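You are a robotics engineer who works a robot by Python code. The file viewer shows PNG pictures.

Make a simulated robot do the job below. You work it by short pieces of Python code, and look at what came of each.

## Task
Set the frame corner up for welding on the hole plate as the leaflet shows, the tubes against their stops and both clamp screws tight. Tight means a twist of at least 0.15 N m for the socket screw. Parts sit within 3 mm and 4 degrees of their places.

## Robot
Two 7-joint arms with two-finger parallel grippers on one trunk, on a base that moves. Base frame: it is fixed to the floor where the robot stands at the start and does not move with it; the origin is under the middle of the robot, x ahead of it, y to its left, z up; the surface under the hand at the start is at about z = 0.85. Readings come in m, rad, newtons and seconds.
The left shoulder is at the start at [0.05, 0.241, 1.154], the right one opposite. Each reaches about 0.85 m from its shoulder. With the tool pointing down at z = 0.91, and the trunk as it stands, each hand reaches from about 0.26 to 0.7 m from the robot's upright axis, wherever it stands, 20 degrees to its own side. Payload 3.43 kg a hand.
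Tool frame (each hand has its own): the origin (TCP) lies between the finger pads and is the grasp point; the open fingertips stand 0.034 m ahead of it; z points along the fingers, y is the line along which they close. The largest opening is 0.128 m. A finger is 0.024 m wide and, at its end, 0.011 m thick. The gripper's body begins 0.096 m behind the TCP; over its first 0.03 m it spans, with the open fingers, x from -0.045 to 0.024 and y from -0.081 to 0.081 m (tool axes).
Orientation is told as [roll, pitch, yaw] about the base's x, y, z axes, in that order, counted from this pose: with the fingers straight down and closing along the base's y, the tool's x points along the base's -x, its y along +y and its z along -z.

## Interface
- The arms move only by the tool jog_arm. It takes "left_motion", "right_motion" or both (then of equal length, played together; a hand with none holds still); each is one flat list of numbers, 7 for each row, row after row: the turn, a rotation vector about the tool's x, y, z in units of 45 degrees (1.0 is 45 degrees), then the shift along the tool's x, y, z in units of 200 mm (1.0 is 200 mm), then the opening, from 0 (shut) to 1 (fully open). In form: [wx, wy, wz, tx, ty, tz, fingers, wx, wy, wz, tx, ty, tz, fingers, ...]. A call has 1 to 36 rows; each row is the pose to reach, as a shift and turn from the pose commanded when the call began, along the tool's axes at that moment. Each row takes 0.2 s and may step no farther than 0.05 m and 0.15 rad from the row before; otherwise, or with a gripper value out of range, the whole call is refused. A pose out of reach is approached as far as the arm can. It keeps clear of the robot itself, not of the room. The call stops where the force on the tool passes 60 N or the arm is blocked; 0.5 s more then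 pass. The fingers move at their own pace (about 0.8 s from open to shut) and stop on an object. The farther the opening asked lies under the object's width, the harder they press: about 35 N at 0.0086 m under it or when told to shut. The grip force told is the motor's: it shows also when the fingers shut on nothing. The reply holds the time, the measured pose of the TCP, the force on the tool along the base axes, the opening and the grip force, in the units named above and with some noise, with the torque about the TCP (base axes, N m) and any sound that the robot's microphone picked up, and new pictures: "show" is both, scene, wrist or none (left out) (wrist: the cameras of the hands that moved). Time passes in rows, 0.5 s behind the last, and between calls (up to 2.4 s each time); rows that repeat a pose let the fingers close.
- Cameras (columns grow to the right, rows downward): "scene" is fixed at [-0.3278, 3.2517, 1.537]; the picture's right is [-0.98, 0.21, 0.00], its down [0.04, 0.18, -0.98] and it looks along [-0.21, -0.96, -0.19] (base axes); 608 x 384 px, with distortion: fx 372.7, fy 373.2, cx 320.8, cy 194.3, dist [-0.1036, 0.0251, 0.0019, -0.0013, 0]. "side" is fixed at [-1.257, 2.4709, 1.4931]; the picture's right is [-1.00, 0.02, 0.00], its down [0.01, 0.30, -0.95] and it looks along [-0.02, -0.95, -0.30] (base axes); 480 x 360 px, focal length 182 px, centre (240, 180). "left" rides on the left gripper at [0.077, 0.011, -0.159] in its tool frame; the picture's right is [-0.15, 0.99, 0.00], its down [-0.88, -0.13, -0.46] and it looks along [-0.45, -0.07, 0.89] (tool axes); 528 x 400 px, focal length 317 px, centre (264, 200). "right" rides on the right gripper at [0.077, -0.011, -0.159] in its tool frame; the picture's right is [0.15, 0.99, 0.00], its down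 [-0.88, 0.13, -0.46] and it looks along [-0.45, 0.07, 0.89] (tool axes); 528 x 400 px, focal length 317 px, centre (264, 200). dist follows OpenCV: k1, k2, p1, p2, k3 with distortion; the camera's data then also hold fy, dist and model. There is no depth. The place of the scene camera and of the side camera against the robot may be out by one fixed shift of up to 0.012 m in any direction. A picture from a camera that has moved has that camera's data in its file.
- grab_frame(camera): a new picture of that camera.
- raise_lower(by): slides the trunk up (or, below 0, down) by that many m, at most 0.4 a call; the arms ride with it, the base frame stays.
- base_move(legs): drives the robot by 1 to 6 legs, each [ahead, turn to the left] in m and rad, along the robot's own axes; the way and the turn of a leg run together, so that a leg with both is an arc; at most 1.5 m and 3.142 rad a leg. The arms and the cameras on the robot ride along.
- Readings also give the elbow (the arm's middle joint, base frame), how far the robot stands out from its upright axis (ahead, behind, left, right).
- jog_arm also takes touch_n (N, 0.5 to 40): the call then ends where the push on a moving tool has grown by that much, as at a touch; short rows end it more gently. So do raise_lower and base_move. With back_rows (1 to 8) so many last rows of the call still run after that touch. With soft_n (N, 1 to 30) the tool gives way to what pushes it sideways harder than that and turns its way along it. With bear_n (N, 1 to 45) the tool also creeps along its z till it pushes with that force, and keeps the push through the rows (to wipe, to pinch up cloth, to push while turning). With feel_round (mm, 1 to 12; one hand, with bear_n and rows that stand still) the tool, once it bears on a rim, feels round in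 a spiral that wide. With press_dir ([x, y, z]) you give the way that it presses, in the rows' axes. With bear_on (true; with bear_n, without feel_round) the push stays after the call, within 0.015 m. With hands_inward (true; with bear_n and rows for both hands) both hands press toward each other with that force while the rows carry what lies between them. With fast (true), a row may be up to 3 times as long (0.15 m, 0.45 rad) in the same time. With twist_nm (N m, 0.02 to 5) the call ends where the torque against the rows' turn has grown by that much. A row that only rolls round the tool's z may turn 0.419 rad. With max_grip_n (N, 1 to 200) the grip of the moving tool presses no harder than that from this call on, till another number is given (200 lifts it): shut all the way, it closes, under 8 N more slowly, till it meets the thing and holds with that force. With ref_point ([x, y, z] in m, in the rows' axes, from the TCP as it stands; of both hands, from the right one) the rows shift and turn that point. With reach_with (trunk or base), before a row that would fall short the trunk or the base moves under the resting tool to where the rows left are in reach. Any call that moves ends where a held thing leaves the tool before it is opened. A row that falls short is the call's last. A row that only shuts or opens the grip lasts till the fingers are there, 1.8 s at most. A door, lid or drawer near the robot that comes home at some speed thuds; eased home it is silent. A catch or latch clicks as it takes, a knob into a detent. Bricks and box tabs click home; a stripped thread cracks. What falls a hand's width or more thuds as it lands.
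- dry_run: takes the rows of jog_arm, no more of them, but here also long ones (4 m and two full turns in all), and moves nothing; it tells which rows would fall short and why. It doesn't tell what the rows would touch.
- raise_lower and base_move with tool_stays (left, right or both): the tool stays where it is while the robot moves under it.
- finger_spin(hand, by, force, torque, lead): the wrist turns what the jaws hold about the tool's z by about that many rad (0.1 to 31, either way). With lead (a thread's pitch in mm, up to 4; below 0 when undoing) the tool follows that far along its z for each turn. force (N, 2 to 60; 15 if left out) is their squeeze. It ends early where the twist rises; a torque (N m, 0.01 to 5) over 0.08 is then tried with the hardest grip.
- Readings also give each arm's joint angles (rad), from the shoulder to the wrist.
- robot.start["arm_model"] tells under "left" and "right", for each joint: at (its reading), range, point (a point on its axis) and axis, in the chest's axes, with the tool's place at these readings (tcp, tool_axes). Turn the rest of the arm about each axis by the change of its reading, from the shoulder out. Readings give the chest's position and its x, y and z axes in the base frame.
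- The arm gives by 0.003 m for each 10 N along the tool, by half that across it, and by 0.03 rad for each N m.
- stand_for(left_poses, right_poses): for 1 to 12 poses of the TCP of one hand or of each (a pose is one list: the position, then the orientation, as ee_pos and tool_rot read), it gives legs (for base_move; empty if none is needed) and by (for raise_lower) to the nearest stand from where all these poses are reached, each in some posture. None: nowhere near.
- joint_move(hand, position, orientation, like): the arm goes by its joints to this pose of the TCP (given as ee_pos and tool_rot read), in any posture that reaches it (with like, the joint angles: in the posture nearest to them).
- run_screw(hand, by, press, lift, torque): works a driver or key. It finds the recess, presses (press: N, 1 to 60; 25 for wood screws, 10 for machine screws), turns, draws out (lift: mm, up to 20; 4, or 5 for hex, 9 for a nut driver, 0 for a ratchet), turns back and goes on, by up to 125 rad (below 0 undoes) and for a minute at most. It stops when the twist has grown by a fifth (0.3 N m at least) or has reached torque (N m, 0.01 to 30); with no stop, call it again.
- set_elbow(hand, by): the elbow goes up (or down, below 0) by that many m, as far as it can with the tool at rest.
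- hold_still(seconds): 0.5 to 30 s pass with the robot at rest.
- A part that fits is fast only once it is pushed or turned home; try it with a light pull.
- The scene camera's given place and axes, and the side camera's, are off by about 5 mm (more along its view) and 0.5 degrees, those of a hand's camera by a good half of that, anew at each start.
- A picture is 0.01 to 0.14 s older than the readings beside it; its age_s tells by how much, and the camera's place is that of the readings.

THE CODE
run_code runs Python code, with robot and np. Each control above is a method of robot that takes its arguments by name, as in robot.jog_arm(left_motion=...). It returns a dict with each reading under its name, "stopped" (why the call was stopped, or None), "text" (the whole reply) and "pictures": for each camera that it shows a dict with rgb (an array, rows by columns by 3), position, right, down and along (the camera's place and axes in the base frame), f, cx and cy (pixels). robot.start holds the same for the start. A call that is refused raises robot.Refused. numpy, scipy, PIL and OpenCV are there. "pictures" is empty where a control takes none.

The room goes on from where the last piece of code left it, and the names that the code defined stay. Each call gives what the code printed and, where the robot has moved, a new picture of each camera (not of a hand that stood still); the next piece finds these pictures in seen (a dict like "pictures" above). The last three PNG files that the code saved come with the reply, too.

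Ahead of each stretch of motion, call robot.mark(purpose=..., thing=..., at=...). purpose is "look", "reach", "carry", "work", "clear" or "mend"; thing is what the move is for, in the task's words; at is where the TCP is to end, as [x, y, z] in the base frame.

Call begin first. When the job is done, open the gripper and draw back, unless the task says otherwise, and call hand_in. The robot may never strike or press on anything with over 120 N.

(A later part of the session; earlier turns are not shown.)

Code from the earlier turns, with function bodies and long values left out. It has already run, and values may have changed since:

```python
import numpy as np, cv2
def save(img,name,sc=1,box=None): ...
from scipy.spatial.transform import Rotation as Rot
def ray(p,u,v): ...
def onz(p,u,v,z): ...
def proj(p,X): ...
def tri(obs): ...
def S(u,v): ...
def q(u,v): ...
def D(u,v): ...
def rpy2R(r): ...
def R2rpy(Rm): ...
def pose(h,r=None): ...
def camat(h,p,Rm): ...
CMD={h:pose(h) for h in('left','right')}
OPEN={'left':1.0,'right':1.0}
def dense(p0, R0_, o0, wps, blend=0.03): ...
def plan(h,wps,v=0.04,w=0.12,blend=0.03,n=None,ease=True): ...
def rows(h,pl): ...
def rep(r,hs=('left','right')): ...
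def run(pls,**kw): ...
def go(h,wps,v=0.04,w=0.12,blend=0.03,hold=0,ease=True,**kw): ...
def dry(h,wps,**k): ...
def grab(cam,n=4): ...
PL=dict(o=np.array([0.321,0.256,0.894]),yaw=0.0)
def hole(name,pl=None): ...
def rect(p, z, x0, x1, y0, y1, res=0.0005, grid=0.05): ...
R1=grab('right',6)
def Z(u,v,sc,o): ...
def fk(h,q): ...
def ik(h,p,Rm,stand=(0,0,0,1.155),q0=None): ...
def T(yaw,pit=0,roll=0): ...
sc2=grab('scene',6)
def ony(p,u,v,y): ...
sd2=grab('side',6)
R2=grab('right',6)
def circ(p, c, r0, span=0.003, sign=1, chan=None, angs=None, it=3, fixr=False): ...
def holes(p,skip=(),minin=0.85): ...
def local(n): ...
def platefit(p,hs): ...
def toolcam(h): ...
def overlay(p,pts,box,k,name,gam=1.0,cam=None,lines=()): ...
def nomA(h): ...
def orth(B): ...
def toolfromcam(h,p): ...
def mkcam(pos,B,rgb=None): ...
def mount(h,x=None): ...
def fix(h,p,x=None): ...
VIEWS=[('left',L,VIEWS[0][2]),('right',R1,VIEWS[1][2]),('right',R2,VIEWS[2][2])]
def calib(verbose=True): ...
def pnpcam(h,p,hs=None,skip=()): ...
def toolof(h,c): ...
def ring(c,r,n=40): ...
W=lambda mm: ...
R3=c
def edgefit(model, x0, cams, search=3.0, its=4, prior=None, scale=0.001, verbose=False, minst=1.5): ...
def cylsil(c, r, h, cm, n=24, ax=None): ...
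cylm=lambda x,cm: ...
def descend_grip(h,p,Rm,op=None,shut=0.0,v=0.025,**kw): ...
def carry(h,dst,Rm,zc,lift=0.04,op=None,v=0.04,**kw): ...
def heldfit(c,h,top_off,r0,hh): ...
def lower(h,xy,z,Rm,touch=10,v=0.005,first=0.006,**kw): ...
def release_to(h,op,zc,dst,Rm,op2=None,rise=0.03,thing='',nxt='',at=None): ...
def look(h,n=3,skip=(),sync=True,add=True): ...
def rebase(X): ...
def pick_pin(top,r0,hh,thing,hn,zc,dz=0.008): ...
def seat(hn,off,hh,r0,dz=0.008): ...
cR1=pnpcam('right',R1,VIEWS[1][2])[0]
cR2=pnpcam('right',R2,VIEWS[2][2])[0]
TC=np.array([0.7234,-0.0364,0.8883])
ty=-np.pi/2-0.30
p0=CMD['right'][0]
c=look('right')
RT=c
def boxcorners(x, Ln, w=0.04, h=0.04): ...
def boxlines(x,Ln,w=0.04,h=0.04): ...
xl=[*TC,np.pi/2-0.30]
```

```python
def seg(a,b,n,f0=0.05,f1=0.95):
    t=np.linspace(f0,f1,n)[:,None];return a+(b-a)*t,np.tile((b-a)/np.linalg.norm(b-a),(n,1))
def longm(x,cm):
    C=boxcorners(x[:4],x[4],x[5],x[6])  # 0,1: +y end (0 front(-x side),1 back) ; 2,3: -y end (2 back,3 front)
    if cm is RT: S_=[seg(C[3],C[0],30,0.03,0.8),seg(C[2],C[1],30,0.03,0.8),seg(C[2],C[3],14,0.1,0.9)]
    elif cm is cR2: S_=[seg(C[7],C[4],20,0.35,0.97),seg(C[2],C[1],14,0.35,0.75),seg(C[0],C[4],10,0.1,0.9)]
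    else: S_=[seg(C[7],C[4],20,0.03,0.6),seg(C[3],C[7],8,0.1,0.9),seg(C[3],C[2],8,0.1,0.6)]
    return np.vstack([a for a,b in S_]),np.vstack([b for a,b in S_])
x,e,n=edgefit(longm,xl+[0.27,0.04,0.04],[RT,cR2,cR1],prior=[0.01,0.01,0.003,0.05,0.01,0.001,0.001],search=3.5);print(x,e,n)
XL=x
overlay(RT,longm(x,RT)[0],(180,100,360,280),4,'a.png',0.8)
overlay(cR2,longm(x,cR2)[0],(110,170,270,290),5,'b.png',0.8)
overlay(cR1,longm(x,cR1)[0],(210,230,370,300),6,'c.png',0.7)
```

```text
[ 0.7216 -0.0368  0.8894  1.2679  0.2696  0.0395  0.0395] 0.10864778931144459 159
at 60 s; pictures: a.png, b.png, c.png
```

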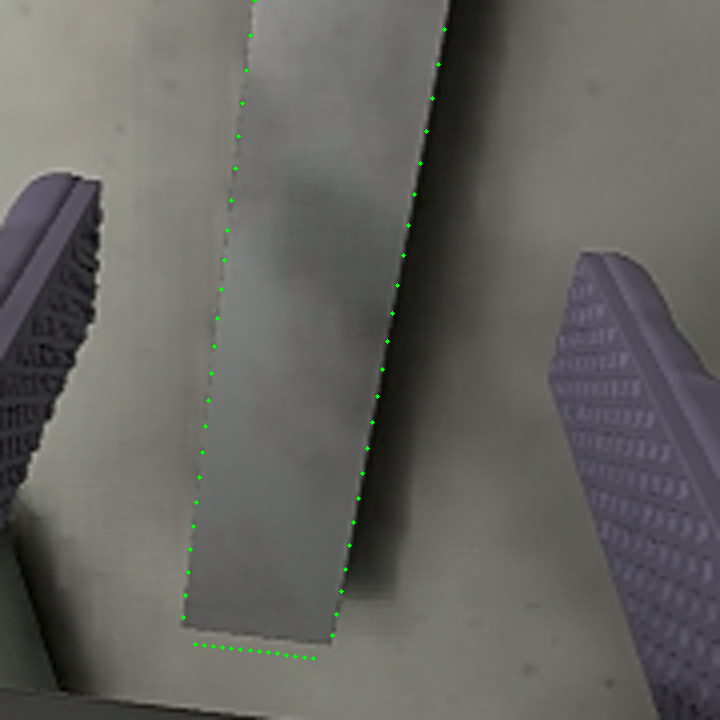

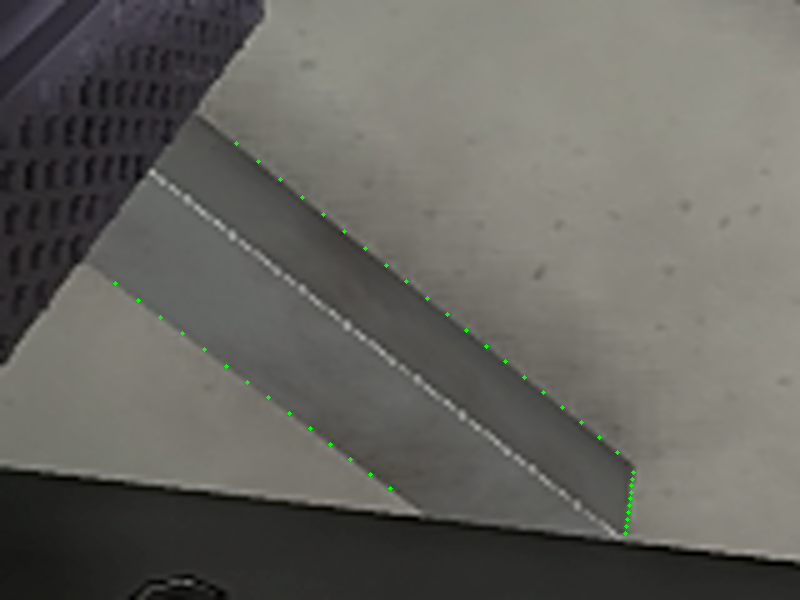

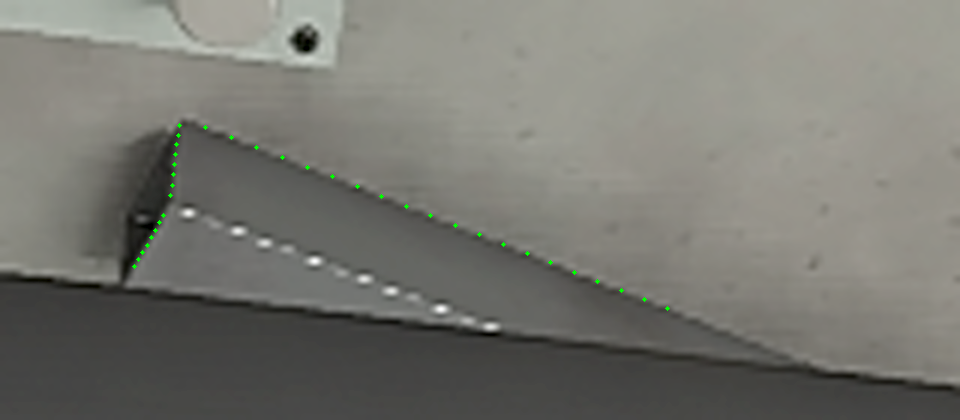

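```python
f=circ(RT,hole('G5'),0.008,0.004);print(f,hole('G5'))
print('corner screw',[onz(cm,u,v,PL['o'][2]) for cm,u,v in[(RT,*Z(203,505,2.6,(0,0))),(cR2,*q(479,309)),(cR1,*q(778,516))]])
overlay(RT,[],(0,80,130,220),7,'a.png',0.8,lines=[ring(hole('G5'),0.008),ring(hole('G4'),0.008),ring(hole('F5'),0.0123),ring(hole('F5')+[0,0,0.032],0.0123)])
print(tri([(RT,*Z(183,626,4,(180,100))),(cR1,*Z(172,202,6,(210,230)))]))
print(tri([(R3,*Z(624,677,2.6,(0,0))),(cR1,*Z(181,120,6,(210,230)))]))
print(boxcorners(XL[:4],XL[4]))
```

```text
(array([ 0.5198, -0.0406,  0.8883]), np.float64(0.00795766684033392), np.float64(1.0), np.float64(6.882224018749302)) [ 0.5197 -0.0435  0.8883]
corner screw [array([ 0.5413, -0.0627,  0.8883]), array([ 0.542 , -0.0653,  0.8883]), array([ 0.5424, -0.0657,  0.8883])]
(array([ 0.6639, -0.1582,  0.8857]), [array([0.5, 0.6]), array([ 0.4, -0.3])])
(array([ 0.6444, -0.1591,  0.876 ]), [array([-0.2,  0. ]), array([ 0.1, -0. ])])
[array([0.7427, 0.0979, 0.8894]), array([0.7809, 0.0859, 0.8894]), array([ 0.7005, -0.1714,  0.8894]), array([ 0.6623, -0.1594,  0.8894]), array([0.7427, 0.0979, 0.8494]), array([0.7809, 0.0859, 0.8494]), array([ 0.7005, -0.1714,  0.8494]), array([ 0.6623, -0.1594,  0.8494])]
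at 60 s; pictures: a.png
```

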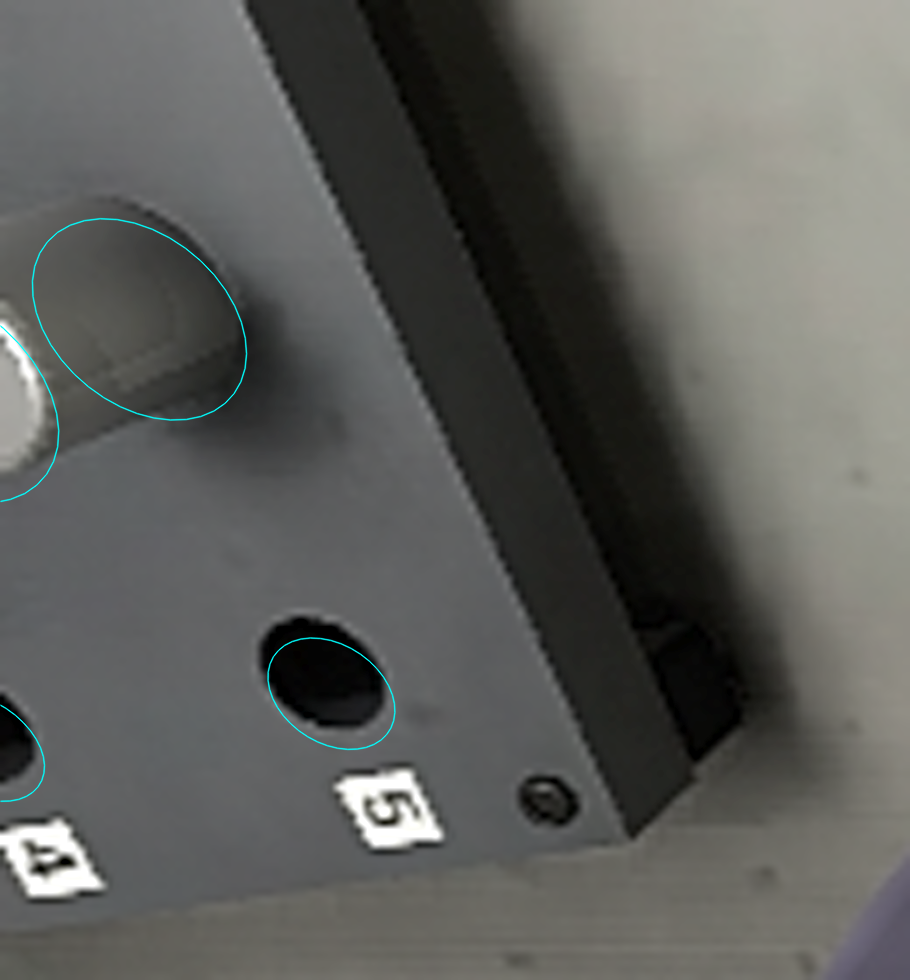

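```python
RT['position']=RT['position']+[0.0003,-0.0029,0]
x,e,n=edgefit(longm,list(XL[:2])+[0.8883,XL[3],0.27,0.04,0.04],[RT,cR2,cR1],prior=[0.01,0.01,0.001,0.05,0.002,0.001,0.001],search=3.5);print(x,e,n)
XL=x
CMD['right']=(CMD['right'][0]+[0.0003,-0.0029,0],CMD['right'][1])
ty=XL[3]-np.pi
g=np.array([XL[0],XL[1],0.8483+0.008+0.034]);print(g,ty)
r=descend_grip('right',g,T(ty),W(66),v=0.03)
c=look('right',sync=False);GT=c
overlay(c,[],(0,0,528,300),2.6,'a.png',0.8,lines=boxlines(XL[:4],0.27))
```

```text
[ 0.7229 -0.0366  0.8877  1.2685  0.2698  0.0399  0.0392] 0.1046644367752154 161
[ 0.7229 -0.0366  0.8903] -1.8730926126545264
t 63.1 stopped: None
  right pos [0.7247, -0.0365, 0.8909] rot [-0.001, -0.006, -1.87] F [1.0, 1.4, 0.0] M [0.03, 0.0, 0.01] w 0.0399 g 35.1
  >> right joints allow a turn about the tool's z of: [3.491, -2.269]
tool [ 0.7245 -0.0342  0.8907] [-0.0007 -0.0022 -1.8666] | vs cmd [1.6 2.4 0.4] [-1.9  1.3  6.5] vs read [-0.2  2.3 -0.2]
at 63 s; pictures: scene, right, side, a.png
```

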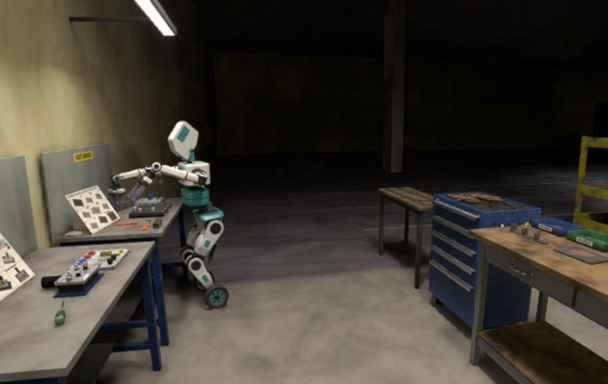

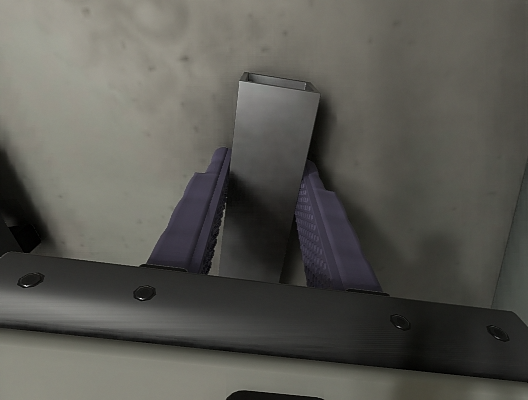

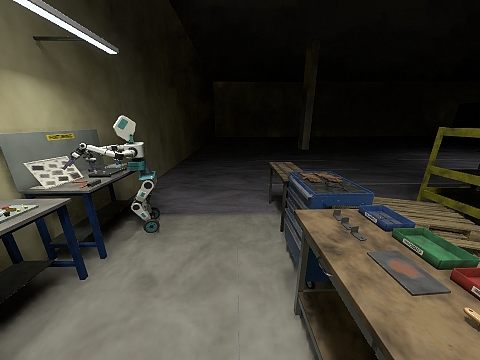

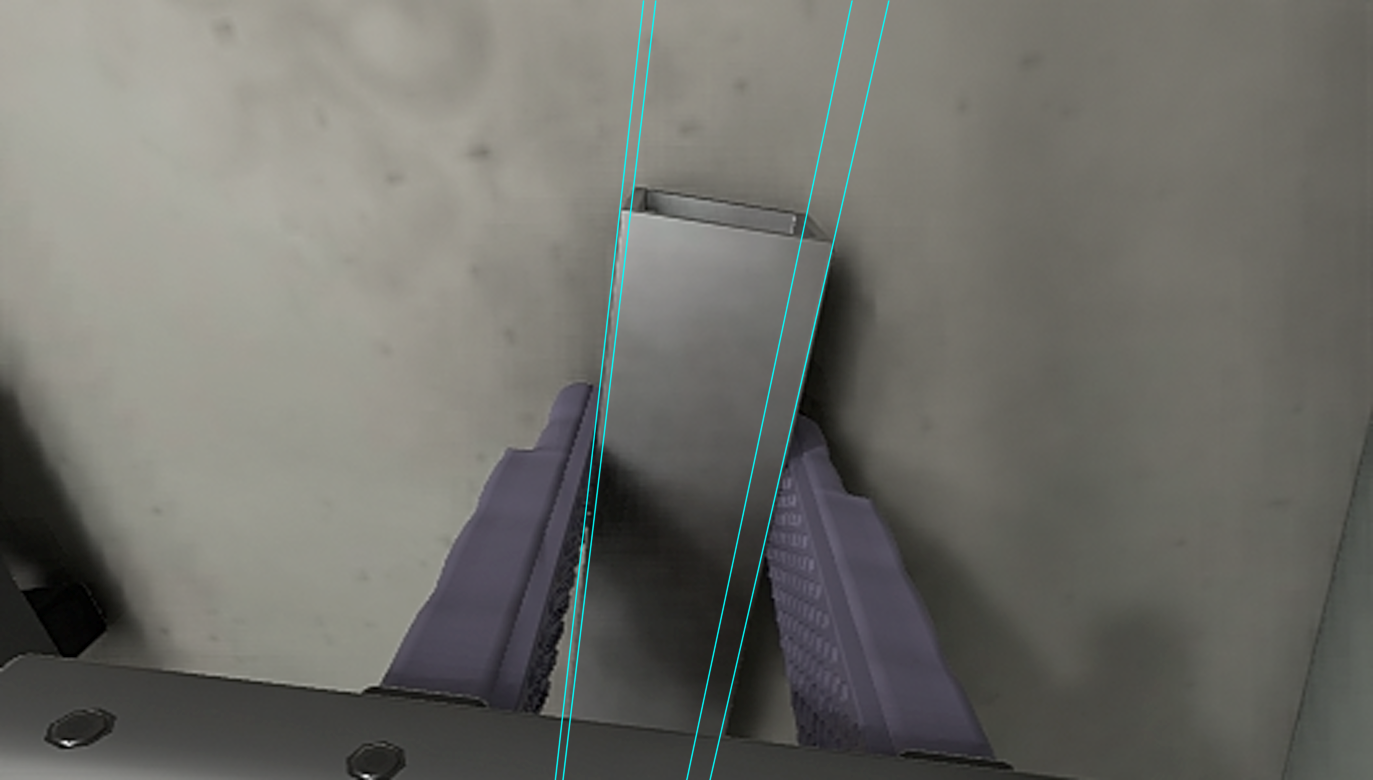

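```python
print(r['text'])
a,Rm=GT['tool']
for uv,z in(((622,210),0.8883),((832,243),0.8883),((637,186),0.8483),((805,214),0.8483)):
    X=onz(GT,*Z(*uv,2.6,(0,0)),z);print(X,Rm.T@(X-a))
sc3=grab('scene',8);sd3=grab('side',8)
def gm(w,g=0.7): return np.clip((w/255.)**g*255,0,255).astype(np.uint8)
save(gm(np.vstack([sc2['rgb'][180:230,95:185],sc3['rgb'][180:230,95:185]])),'a.png',12)
save(gm(np.vstack([sd2['rgb'][150:190,65:135],sd3['rgb'][150:190,65:135]])),'b.png',14)
save(gm(np.hstack([RT['rgb'][:300],GT['rgb'][:300]])),'c.png',1.5)
```

```text
time_s: 63.1
left_ee_pos: [0.3869, 0.681, 1.098]
left_tool_rot: [0.0, -0.749, 0.44]
left_force: [-0.7, 0.1, -0.2]
left_moment: [0.01, -0.01, -0.02]
left_width: 0.1281
left_grasp_force: 0.1
left_joint angles: [1.751, 1.382, -1.384, 1.604, -1.749, 1.218, -2.827]
left_elbow: [-0.0365, 0.5599, 1.166]
right_ee_pos: [0.7247, -0.0365, 0.8909]
right_tool_rot: [-0.001, -0.006, -1.87]
right_force: [1.0, 1.4, 0.0]
right_moment: [0.03, 0.0, 0.01]
right_width: 0.0399
right_grasp_force: 35.1
right_joint angles: [1.614, 0.44, -1.775, 0.773, -1.412, 1.475, -0.593]
right_elbow: [0.4801, -0.2069, 1.1538]
right joints allow a turn about the tool's z of: [3.491, -2.269]
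trunk travel left (down, up): [-0.319, 0.082]
robot x, y, heading: [0.0405, 0.0087, 0.353]
stands out: [0.695, 0.28, 0.596, 0.418]
chest position: [0.0378, 0.0065, 1.1461]
chest axes: [[0.9366, 0.3505, -0.0003], [-0.3505, 0.9366, 0.0001], [0.0003, 0.0, 1.0]]
[0.7219 0.0257 0.8883] [ 0.0566 -0.0199  0.0022]
[0.7595 0.0144 0.8883] [0.0567 0.0193 0.0022]
[0.7224 0.0261 0.8483] [ 0.0571 -0.0195  0.0422]
[0.7594 0.0146 0.8483] [0.057  0.0192 0.0422]
at 63 s; pictures: a.png, b.png, c.png
```

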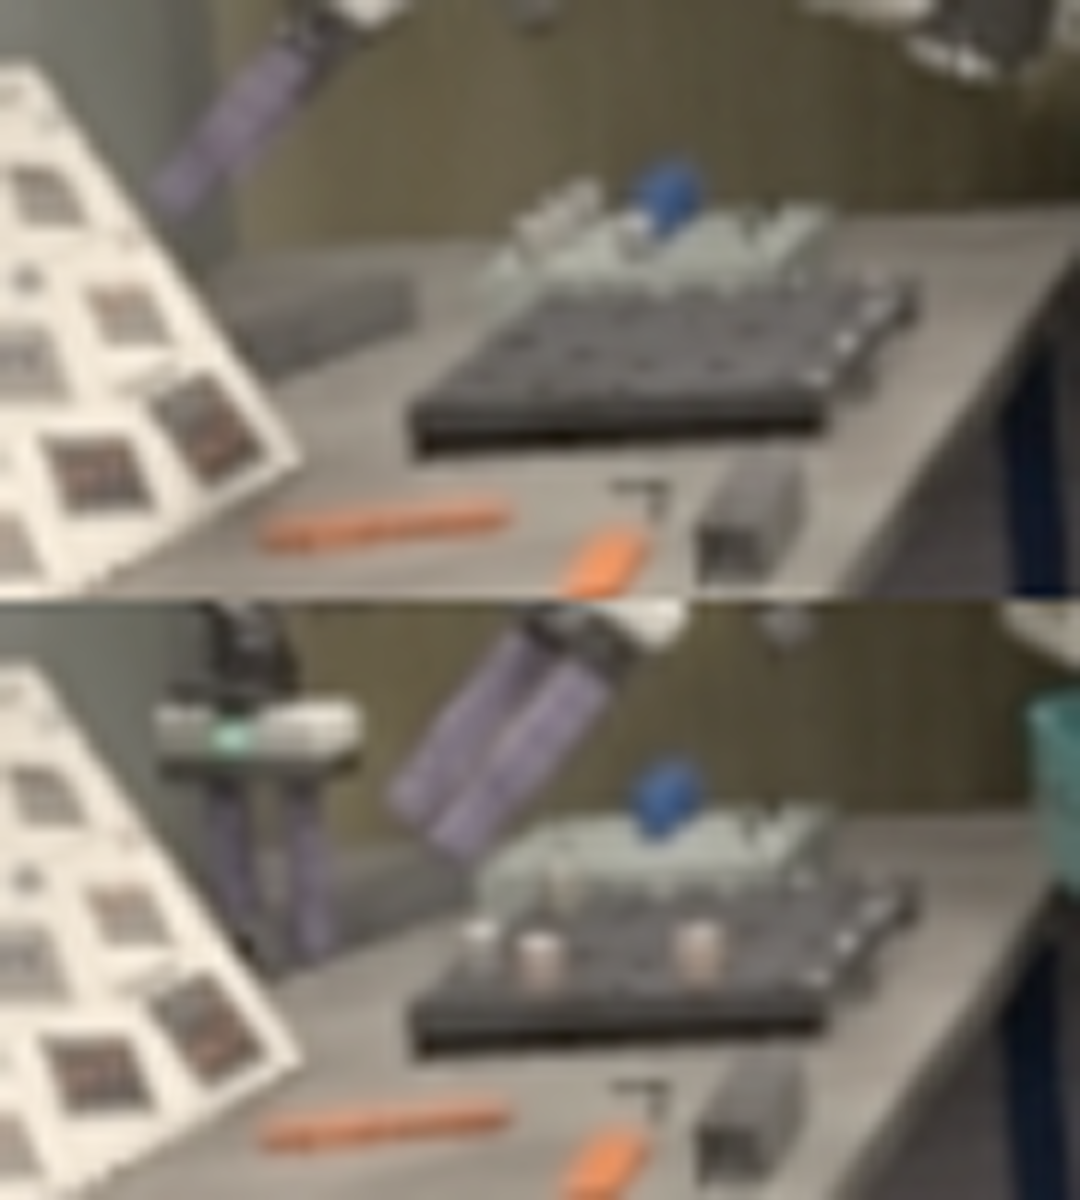

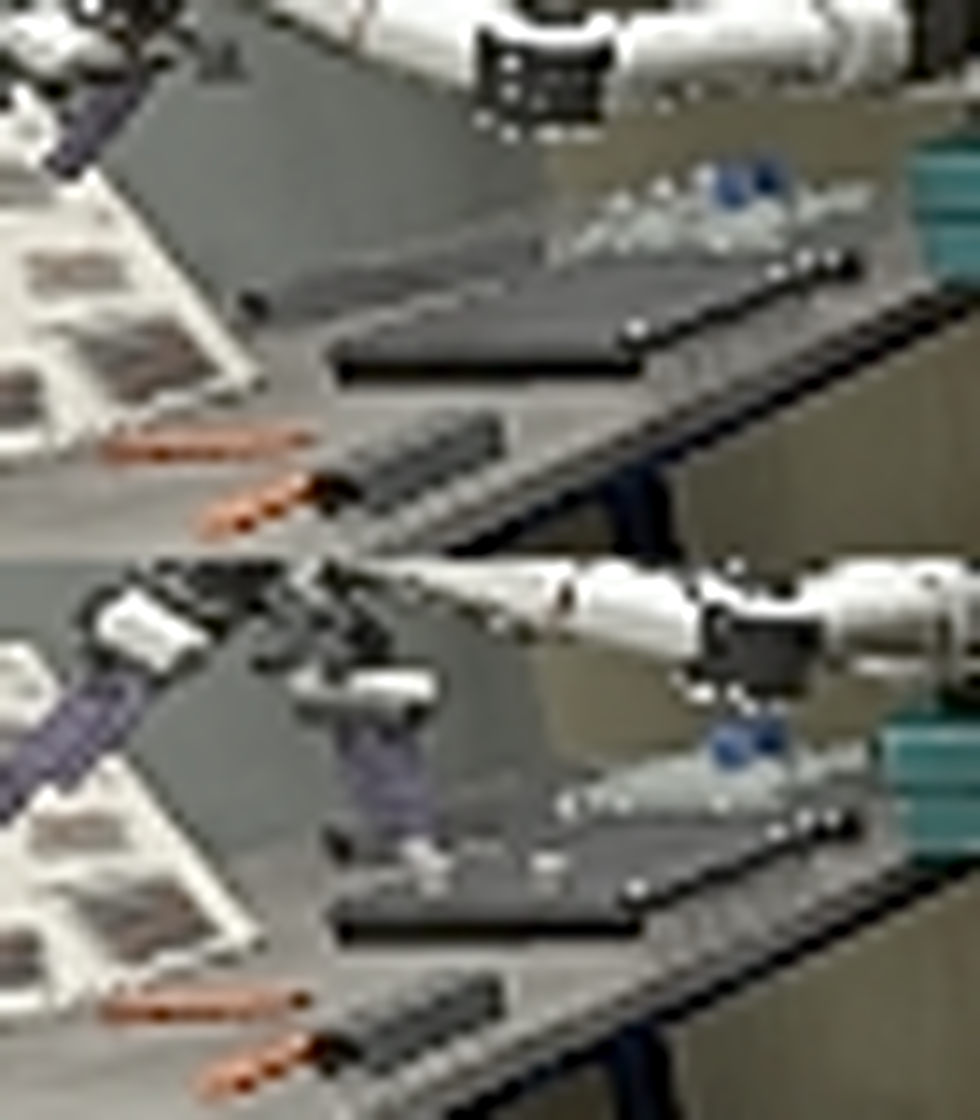

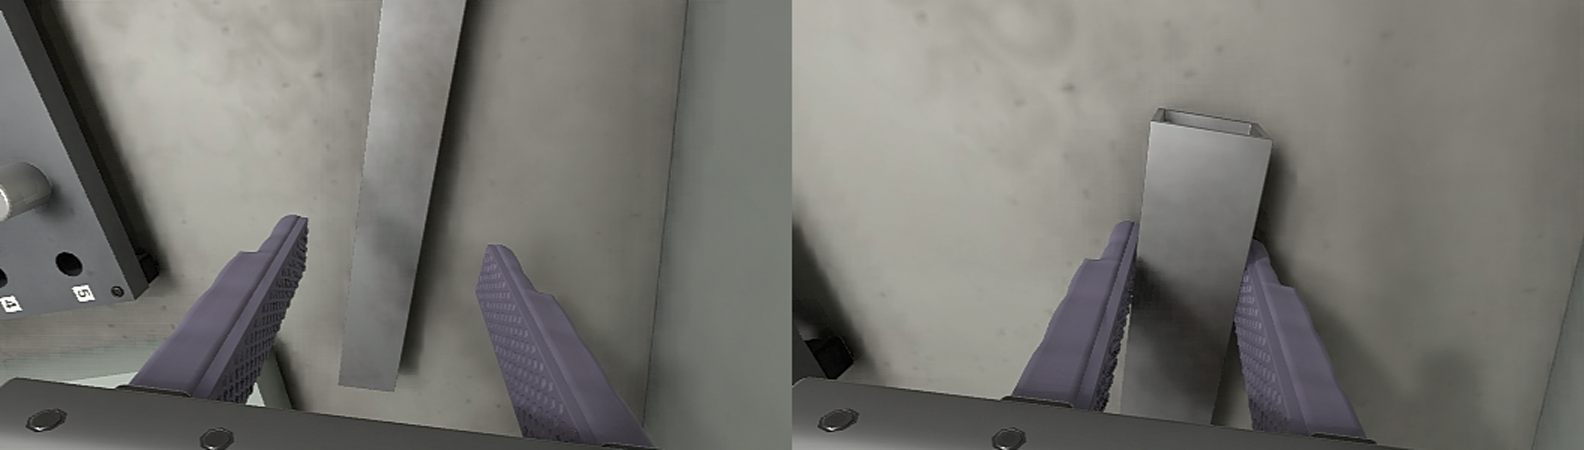

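```python
p0,Rc=CMD['right']
g=p0+Rc@np.array([0.0568-0.135,0,0]);g[2]=p0[2];print(g)
robot.mark(purpose='mend',thing='long tube',at=g.tolist())
pl=[(p0,Rc,W(62))]
OPEN['right']=W(62)
pl+=plan('right',[(g,Rc,W(62))],v=0.03)+[(g,Rc,0)]
r=run({'right':pl})
c=look('right',sync=False);GT2=c
sd4=grab('side',8)
cen=GT['tool'][0]+GT['tool'][1]@np.array([0.0568-0.135,0,0]);cen[2]=0.8883
print('centre rel tool',c['tool'][1].T@(cen-c['tool'][0]))
overlay(sd4,[],(65,150,135,190),14,'b.png',0.7,lines=boxlines([*cen,XL[3]],0.27))
save(gm(np.vstack([sd3['rgb'][150:190,65:135],sd4['rgb'][150:190,65:135]])),'a.png',14)
```

```text
[ 0.6996 -0.1112  0.8903]
t 66.6 stopped: None
  right pos [0.6981, -0.1121, 0.8927] rot [0.001, -0.005, -1.875] F [-0.6, -0.2, -0.2] M [0.04, -0.13, 0.05] w 0.0399 g 34.8
  >> right joints allow a turn about the tool's z of: [3.491, -2.443]
tool [ 0.6984 -0.111   0.8915] [-0.001  -0.0053 -1.8727] | vs cmd [-1.2  0.2  1.2] [-4.7  2.6  0.4] vs read [ 0.3  1.1 -1.2]
centre rel tool [0.0029 0.0025 0.0032]
at 67 s; pictures: scene, right, side, b.png, a.png
```

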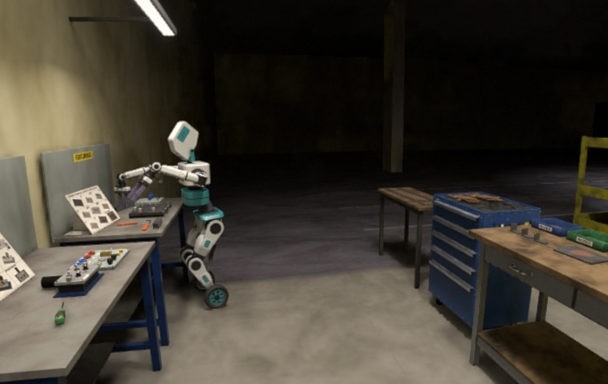

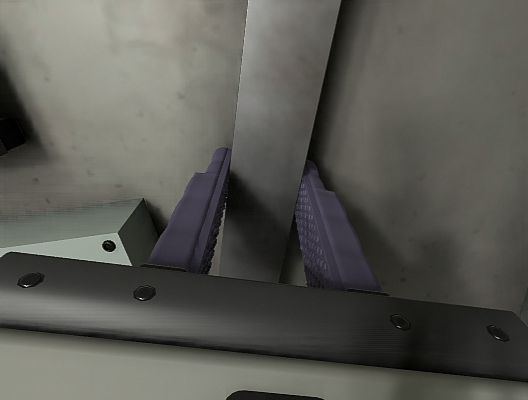

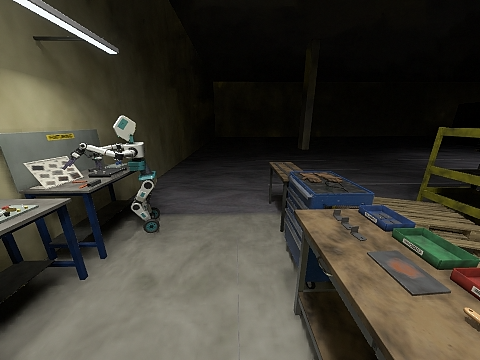

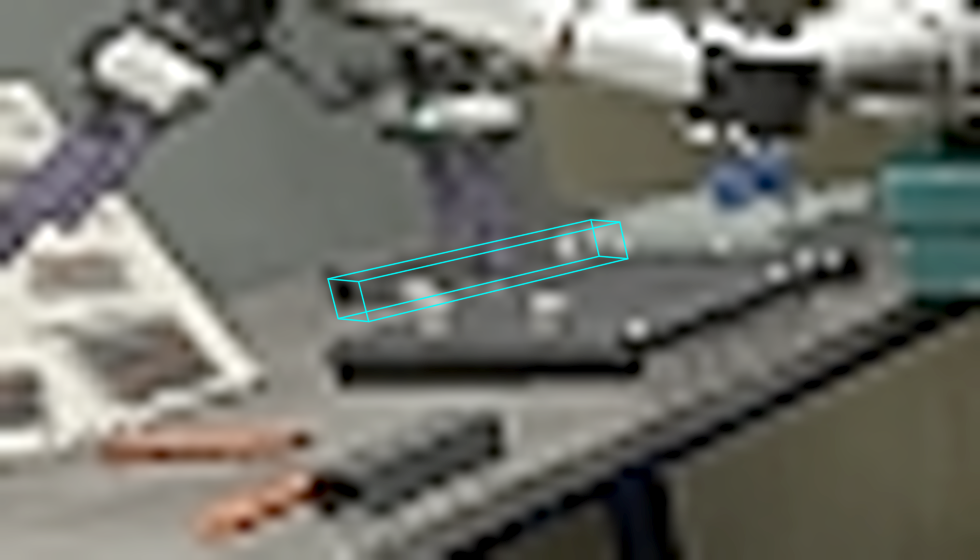

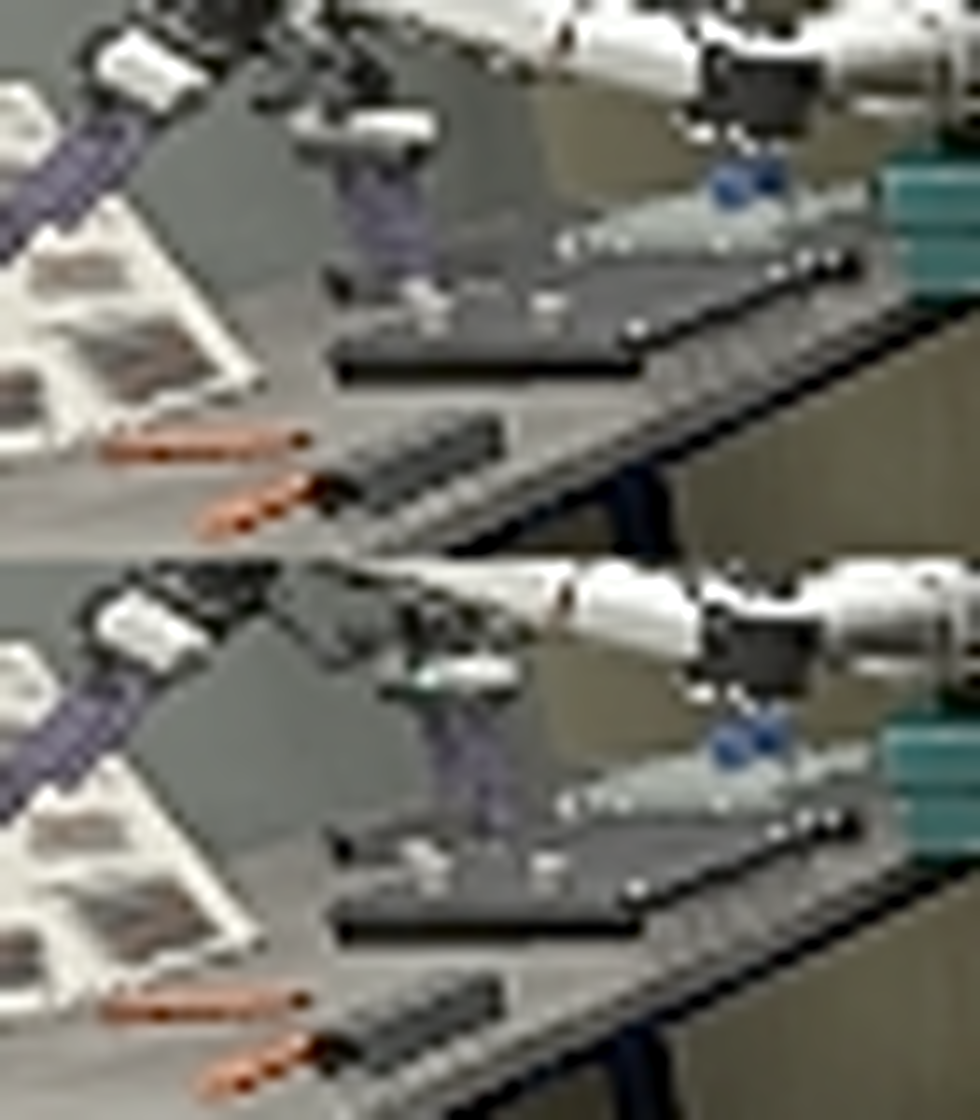

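```python
RS=0.0125
def plp(a,b,z=0): return PL['o']+Rot.from_euler('z',PL['yaw']).apply([a,-b,z])   # a: from row 1 toward 5, b: from A toward G
LT=plp(0.2-RS-0.02,RS+0.135,0.04);print(LT)
ty=-np.pi/2+PL['yaw']
dst=np.array([LT[0]-0.005,LT[1]-0.003-0.006,0.975])
robot.mark(purpose='carry',thing='long tube to stops B5, F5 and A4',at=[LT[0],LT[1]-0.003,0.931])
r=carry('right',dst,T(ty),1.005,lift=0.02,v=0.035)
c=look('right');HT=c
a,Rm=c['tool']
overlay(c,[],(0,0,528,300),2.6,'a.png',0.8,lines=boxlines([*(a+Rm@[0.003,0,0.0032]),R2rpy(Rm)[2]],0.27)+[ring(hole(n)+[0,0,0.032],RS) for n in('B5','F5')])
```

```text
[0.4869 0.1089 0.9283]
t 70.1 stopped: None
  right pos [0.482, 0.1006, 0.9765] rot [-0.005, -0.001, -1.572] F [0.0, 0.5, -9.4] M [-0.01, 0.01, -0.02] w 0.0399 g 35.2
  >> right joints allow a turn about the tool's z of: [3.491, -2.967]
pnp 10 [-0.  -1.1 -0.6 -1.  -0.3 -0.6]
tool [0.4826 0.1008 0.9751] [-0.0037 -0.0011 -1.5705] | vs cmd [0.8 0.9 0.1] [-1.1  3.7 -1.9] vs read [ 0.6  0.2 -1.4]
at 70 s; pictures: scene, right, side, a.png
```

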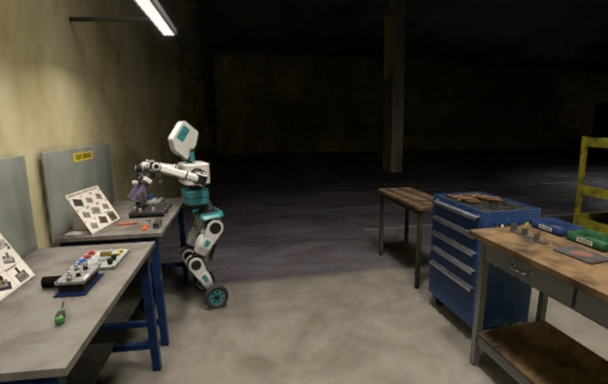

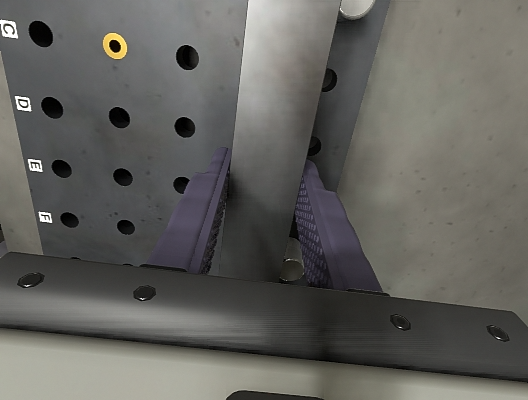

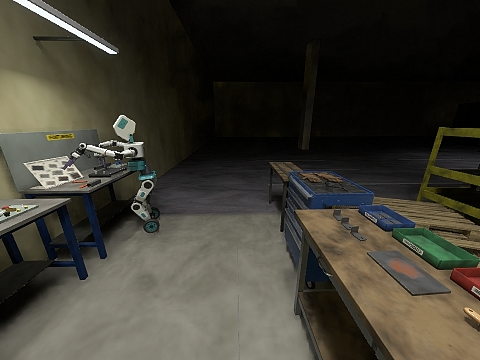

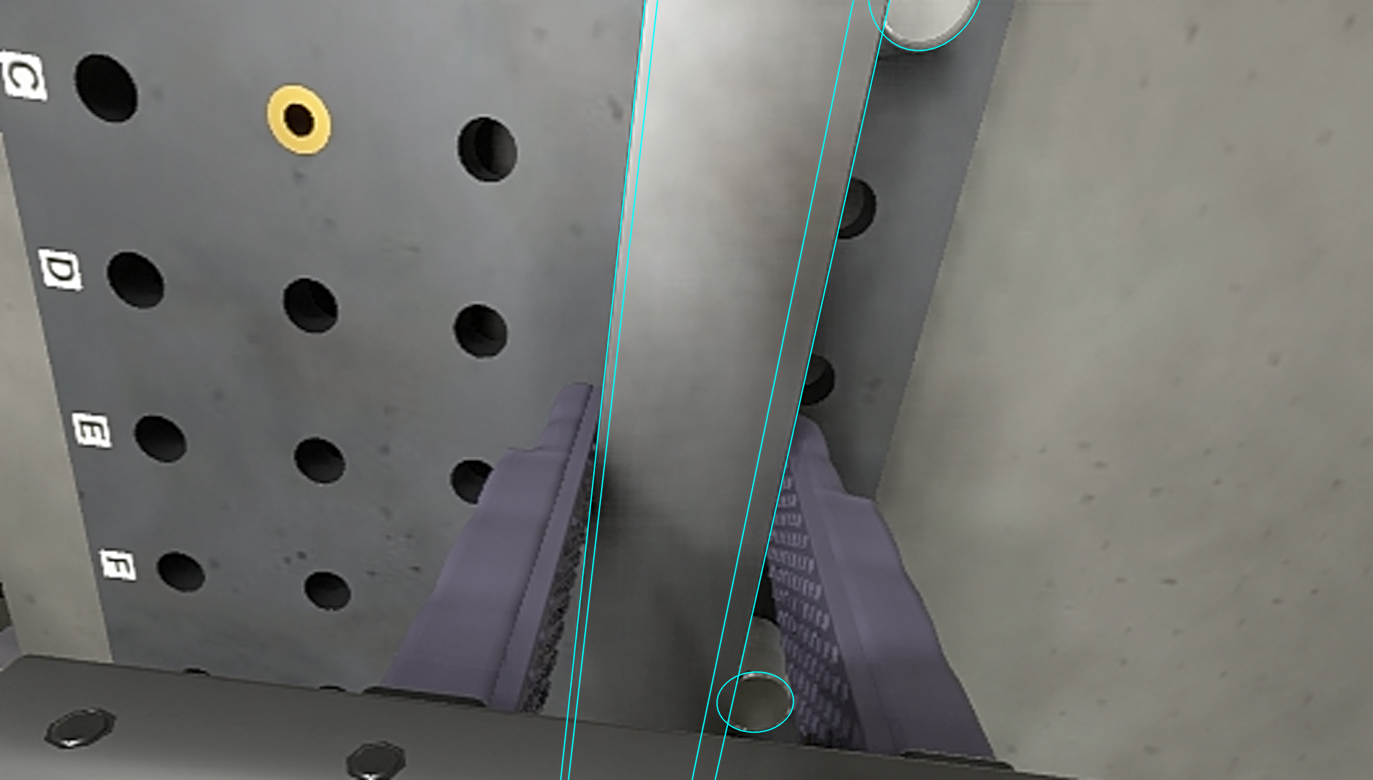

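```python
p0,Rc=CMD['right'];Rc=T(ty+0.001)
zt=0.9315+0.0012
x0=LT[0]-0.004;y0=LT[1]-0.003-0.005
pl=plan('right',[(np.array([x0,y0,zt+0.003]),Rc)],v=0.012,ease=False)
pl+=[(np.array([x0+d,y0,zt]),Rc,0) for d in(0.001,0.0025,0.0035,0.0045,0.0055,0.0065)]
r=run({'right':pl},touch_n=6)
c=look('right',sync=False)
```

```text
t 73.2 stopped: None
  right pos [0.4868, 0.102, 0.9335] rot [0.002, 0.001, -1.568] F [-3.1, -0.2, -9.0] M [-0.03, 0.13, 0.0] w 0.0399 g 35.1
  >> right joints allow a turn about the tool's z of: [2.967, -2.967]
pnp 6 [-0.8 -0.4  0.  -2.5 -1.3  0. ]
tool [0.4873 0.1002 0.9323] [ 0.0019  0.0019 -1.5694] | vs cmd [-2.1 -0.7 -0.4] [ 1.9 -1.9 -1.8] vs read [ 0.5 -1.8 -1.2]
at 73 s; pictures: scene, right, side
```

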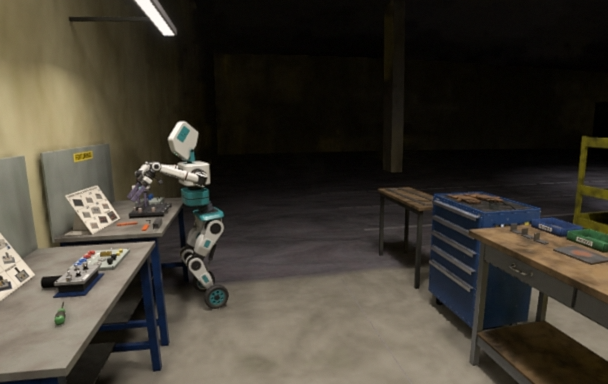

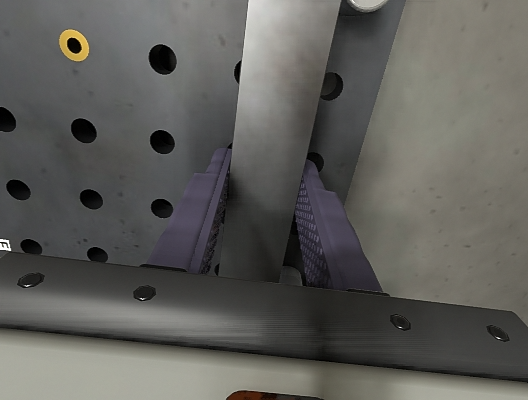

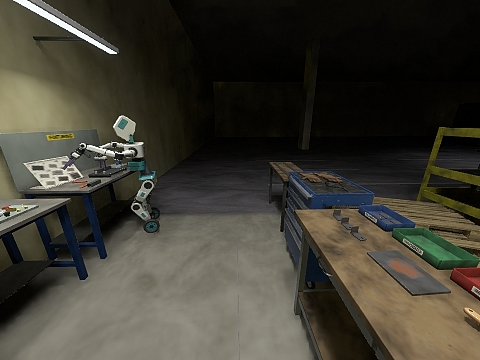

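```python
p0,Rc=CMD['right']
pl=[(p0+[0,d,0],Rc,0) for d in(0.002,0.004,0.0055,0.007,0.008,0.009,0.010,0.011,0.012)]
r=run({'right':pl},touch_n=5)
c=look('right',sync=False)
```

```text
t 75.3 stopped: stopped in row 8 (right hand): the force on the tool changed by as much as was asked; the commanded pose now lies on the row's line, as far along as the tool got
  right pos [0.4867, 0.1073, 0.9339] rot [-0.003, -0.004, -1.572] F [-1.4, -0.1, -8.7] M [-0.03, 0.02, -0.02] w 0.0399 g 35.0
  >> right joints allow a turn about the tool's z of: [2.967, -2.967] | stopped in row 8 (right hand): the force on the tool changed by as much as was asked; the commanded pose now lies on the row's line, as far along as the tool got
pnp 6 [-0.3 -1.  -0.1 -1.  -1.7  0.1]
tool [0.4874 0.1077 0.9318] [-0.0023 -0.0031 -1.5692] | vs cmd [ 0.7  0.4 -2.1] [ 0.9 -0.7  2.8] vs read [ 0.7  0.4 -2.1]
at 75 s; pictures: scene, right, side
```

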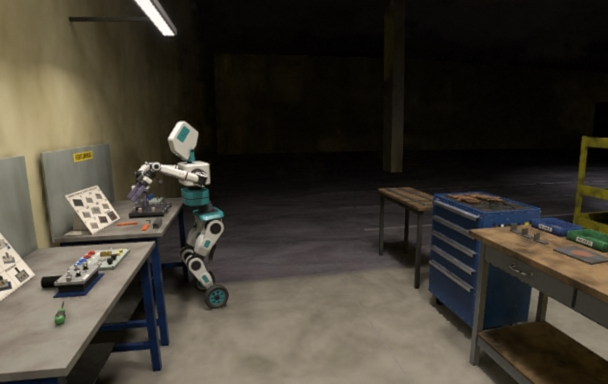

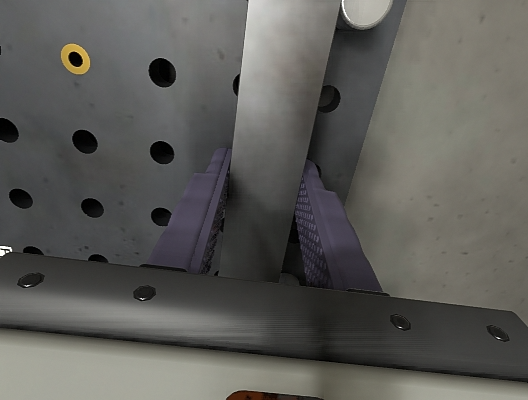

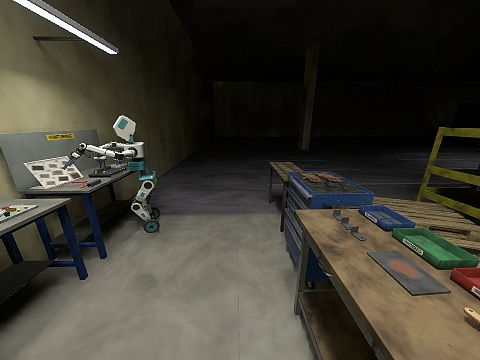

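```python
p0,Rc=CMD['right']
pl=[(p0+[0.0006,0.0012,-d],Rc,0) for d in(0.001,0.0025,0.004)]
r=run({'right':pl})
c=look('right',sync=False)
```

```text
t 75.9 stopped: None
  right pos [0.4868, 0.1074, 0.9335] rot [-0.003, -0.006, -1.572] F [-4.3, -4.6, -3.4] M [0.26, 0.09, 0.02] w 0.0399 g 35.2
  >> right joints allow a turn about the tool's z of: [2.967, -2.967]
pnp 6 [-0.2 -1.   0.1 -0.8 -0.9  0.1]
tool [0.4875 0.1078 0.9316] [-0.0041 -0.0046 -1.569 ] | vs cmd [ 0.2 -0.7  1.7] [-0.6  1.1  3. ] vs read [ 0.7  0.4 -1.9]
at 76 s; pictures: scene, side
```

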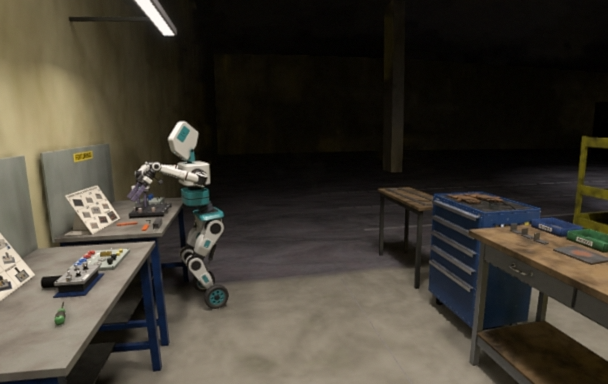

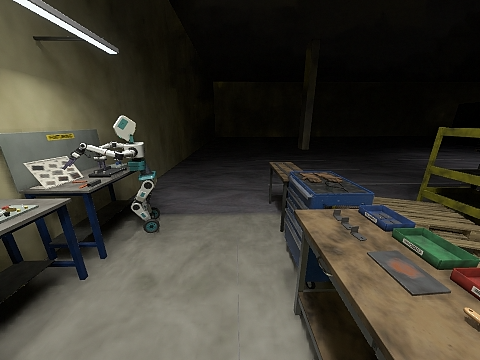

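```python
for a_,b_ in [((738,565),(385,352)),((793,530),(485,318)),((680,598),(318,385)),((522,570),(262,340))]:
    pass
p0,Rc=CMD['right']
robot.mark(purpose='clear',thing='long tube',at=[p0[0],p0[1],0.99])
pl=[(p0,Rc,W(58)),(p0+[0,0,0.012],Rc,W(58)),(p0+[0,0,0.035],Rc,W(58)),(p0+[0,0,0.06],Rc,W(58))]
r=run({'right':pl})
c=look('right');AT=c
xl=[*LT,np.pi/2+PL['yaw']]
overlay(c,[],(0,0,528,300),2.6,'a.png',0.8,lines=boxlines(xl,0.27)[:1]+[ring(hole(n)+[0,0,0.032],RS) for n in('B5','F5')])
c=look('left')
SH=np.array([0.285,0.56,1.03])
dry('left',[(SH,T(np.pi/2),W(72))])
```

```text
t 77.8 stopped: None
  right pos [0.4878, 0.1073, 0.9894] rot [-0.001, -0.004, -1.572] F [0.3, 0.0, -1.0] M [0.01, 0.05, 0.01] w 0.0582 g 0.1
  >> right joints allow a turn about the tool's z of: [3.491, -2.967]
pnp 10 [-1.2 -1.3 -0.6  1.5 -0.4 -1. ]
tool [0.4883 0.1075 0.9882] [-0.0015 -0.0018 -1.5694] | vs cmd [ 1.  -1.  -1.7] [ 2.2 -1.5  2.6] vs read [ 0.5  0.2 -1.2]
tool [0.3858 0.6818 1.0997] [ 0.0009 -0.7499  0.4378] | vs cmd [0.6 1.  1.3] [ 2.7 -0.8 -0.2] vs read [1.5 1.4 2.1]
13 every row is in reach
at 78 s; pictures: scene, right, side, a.png
```

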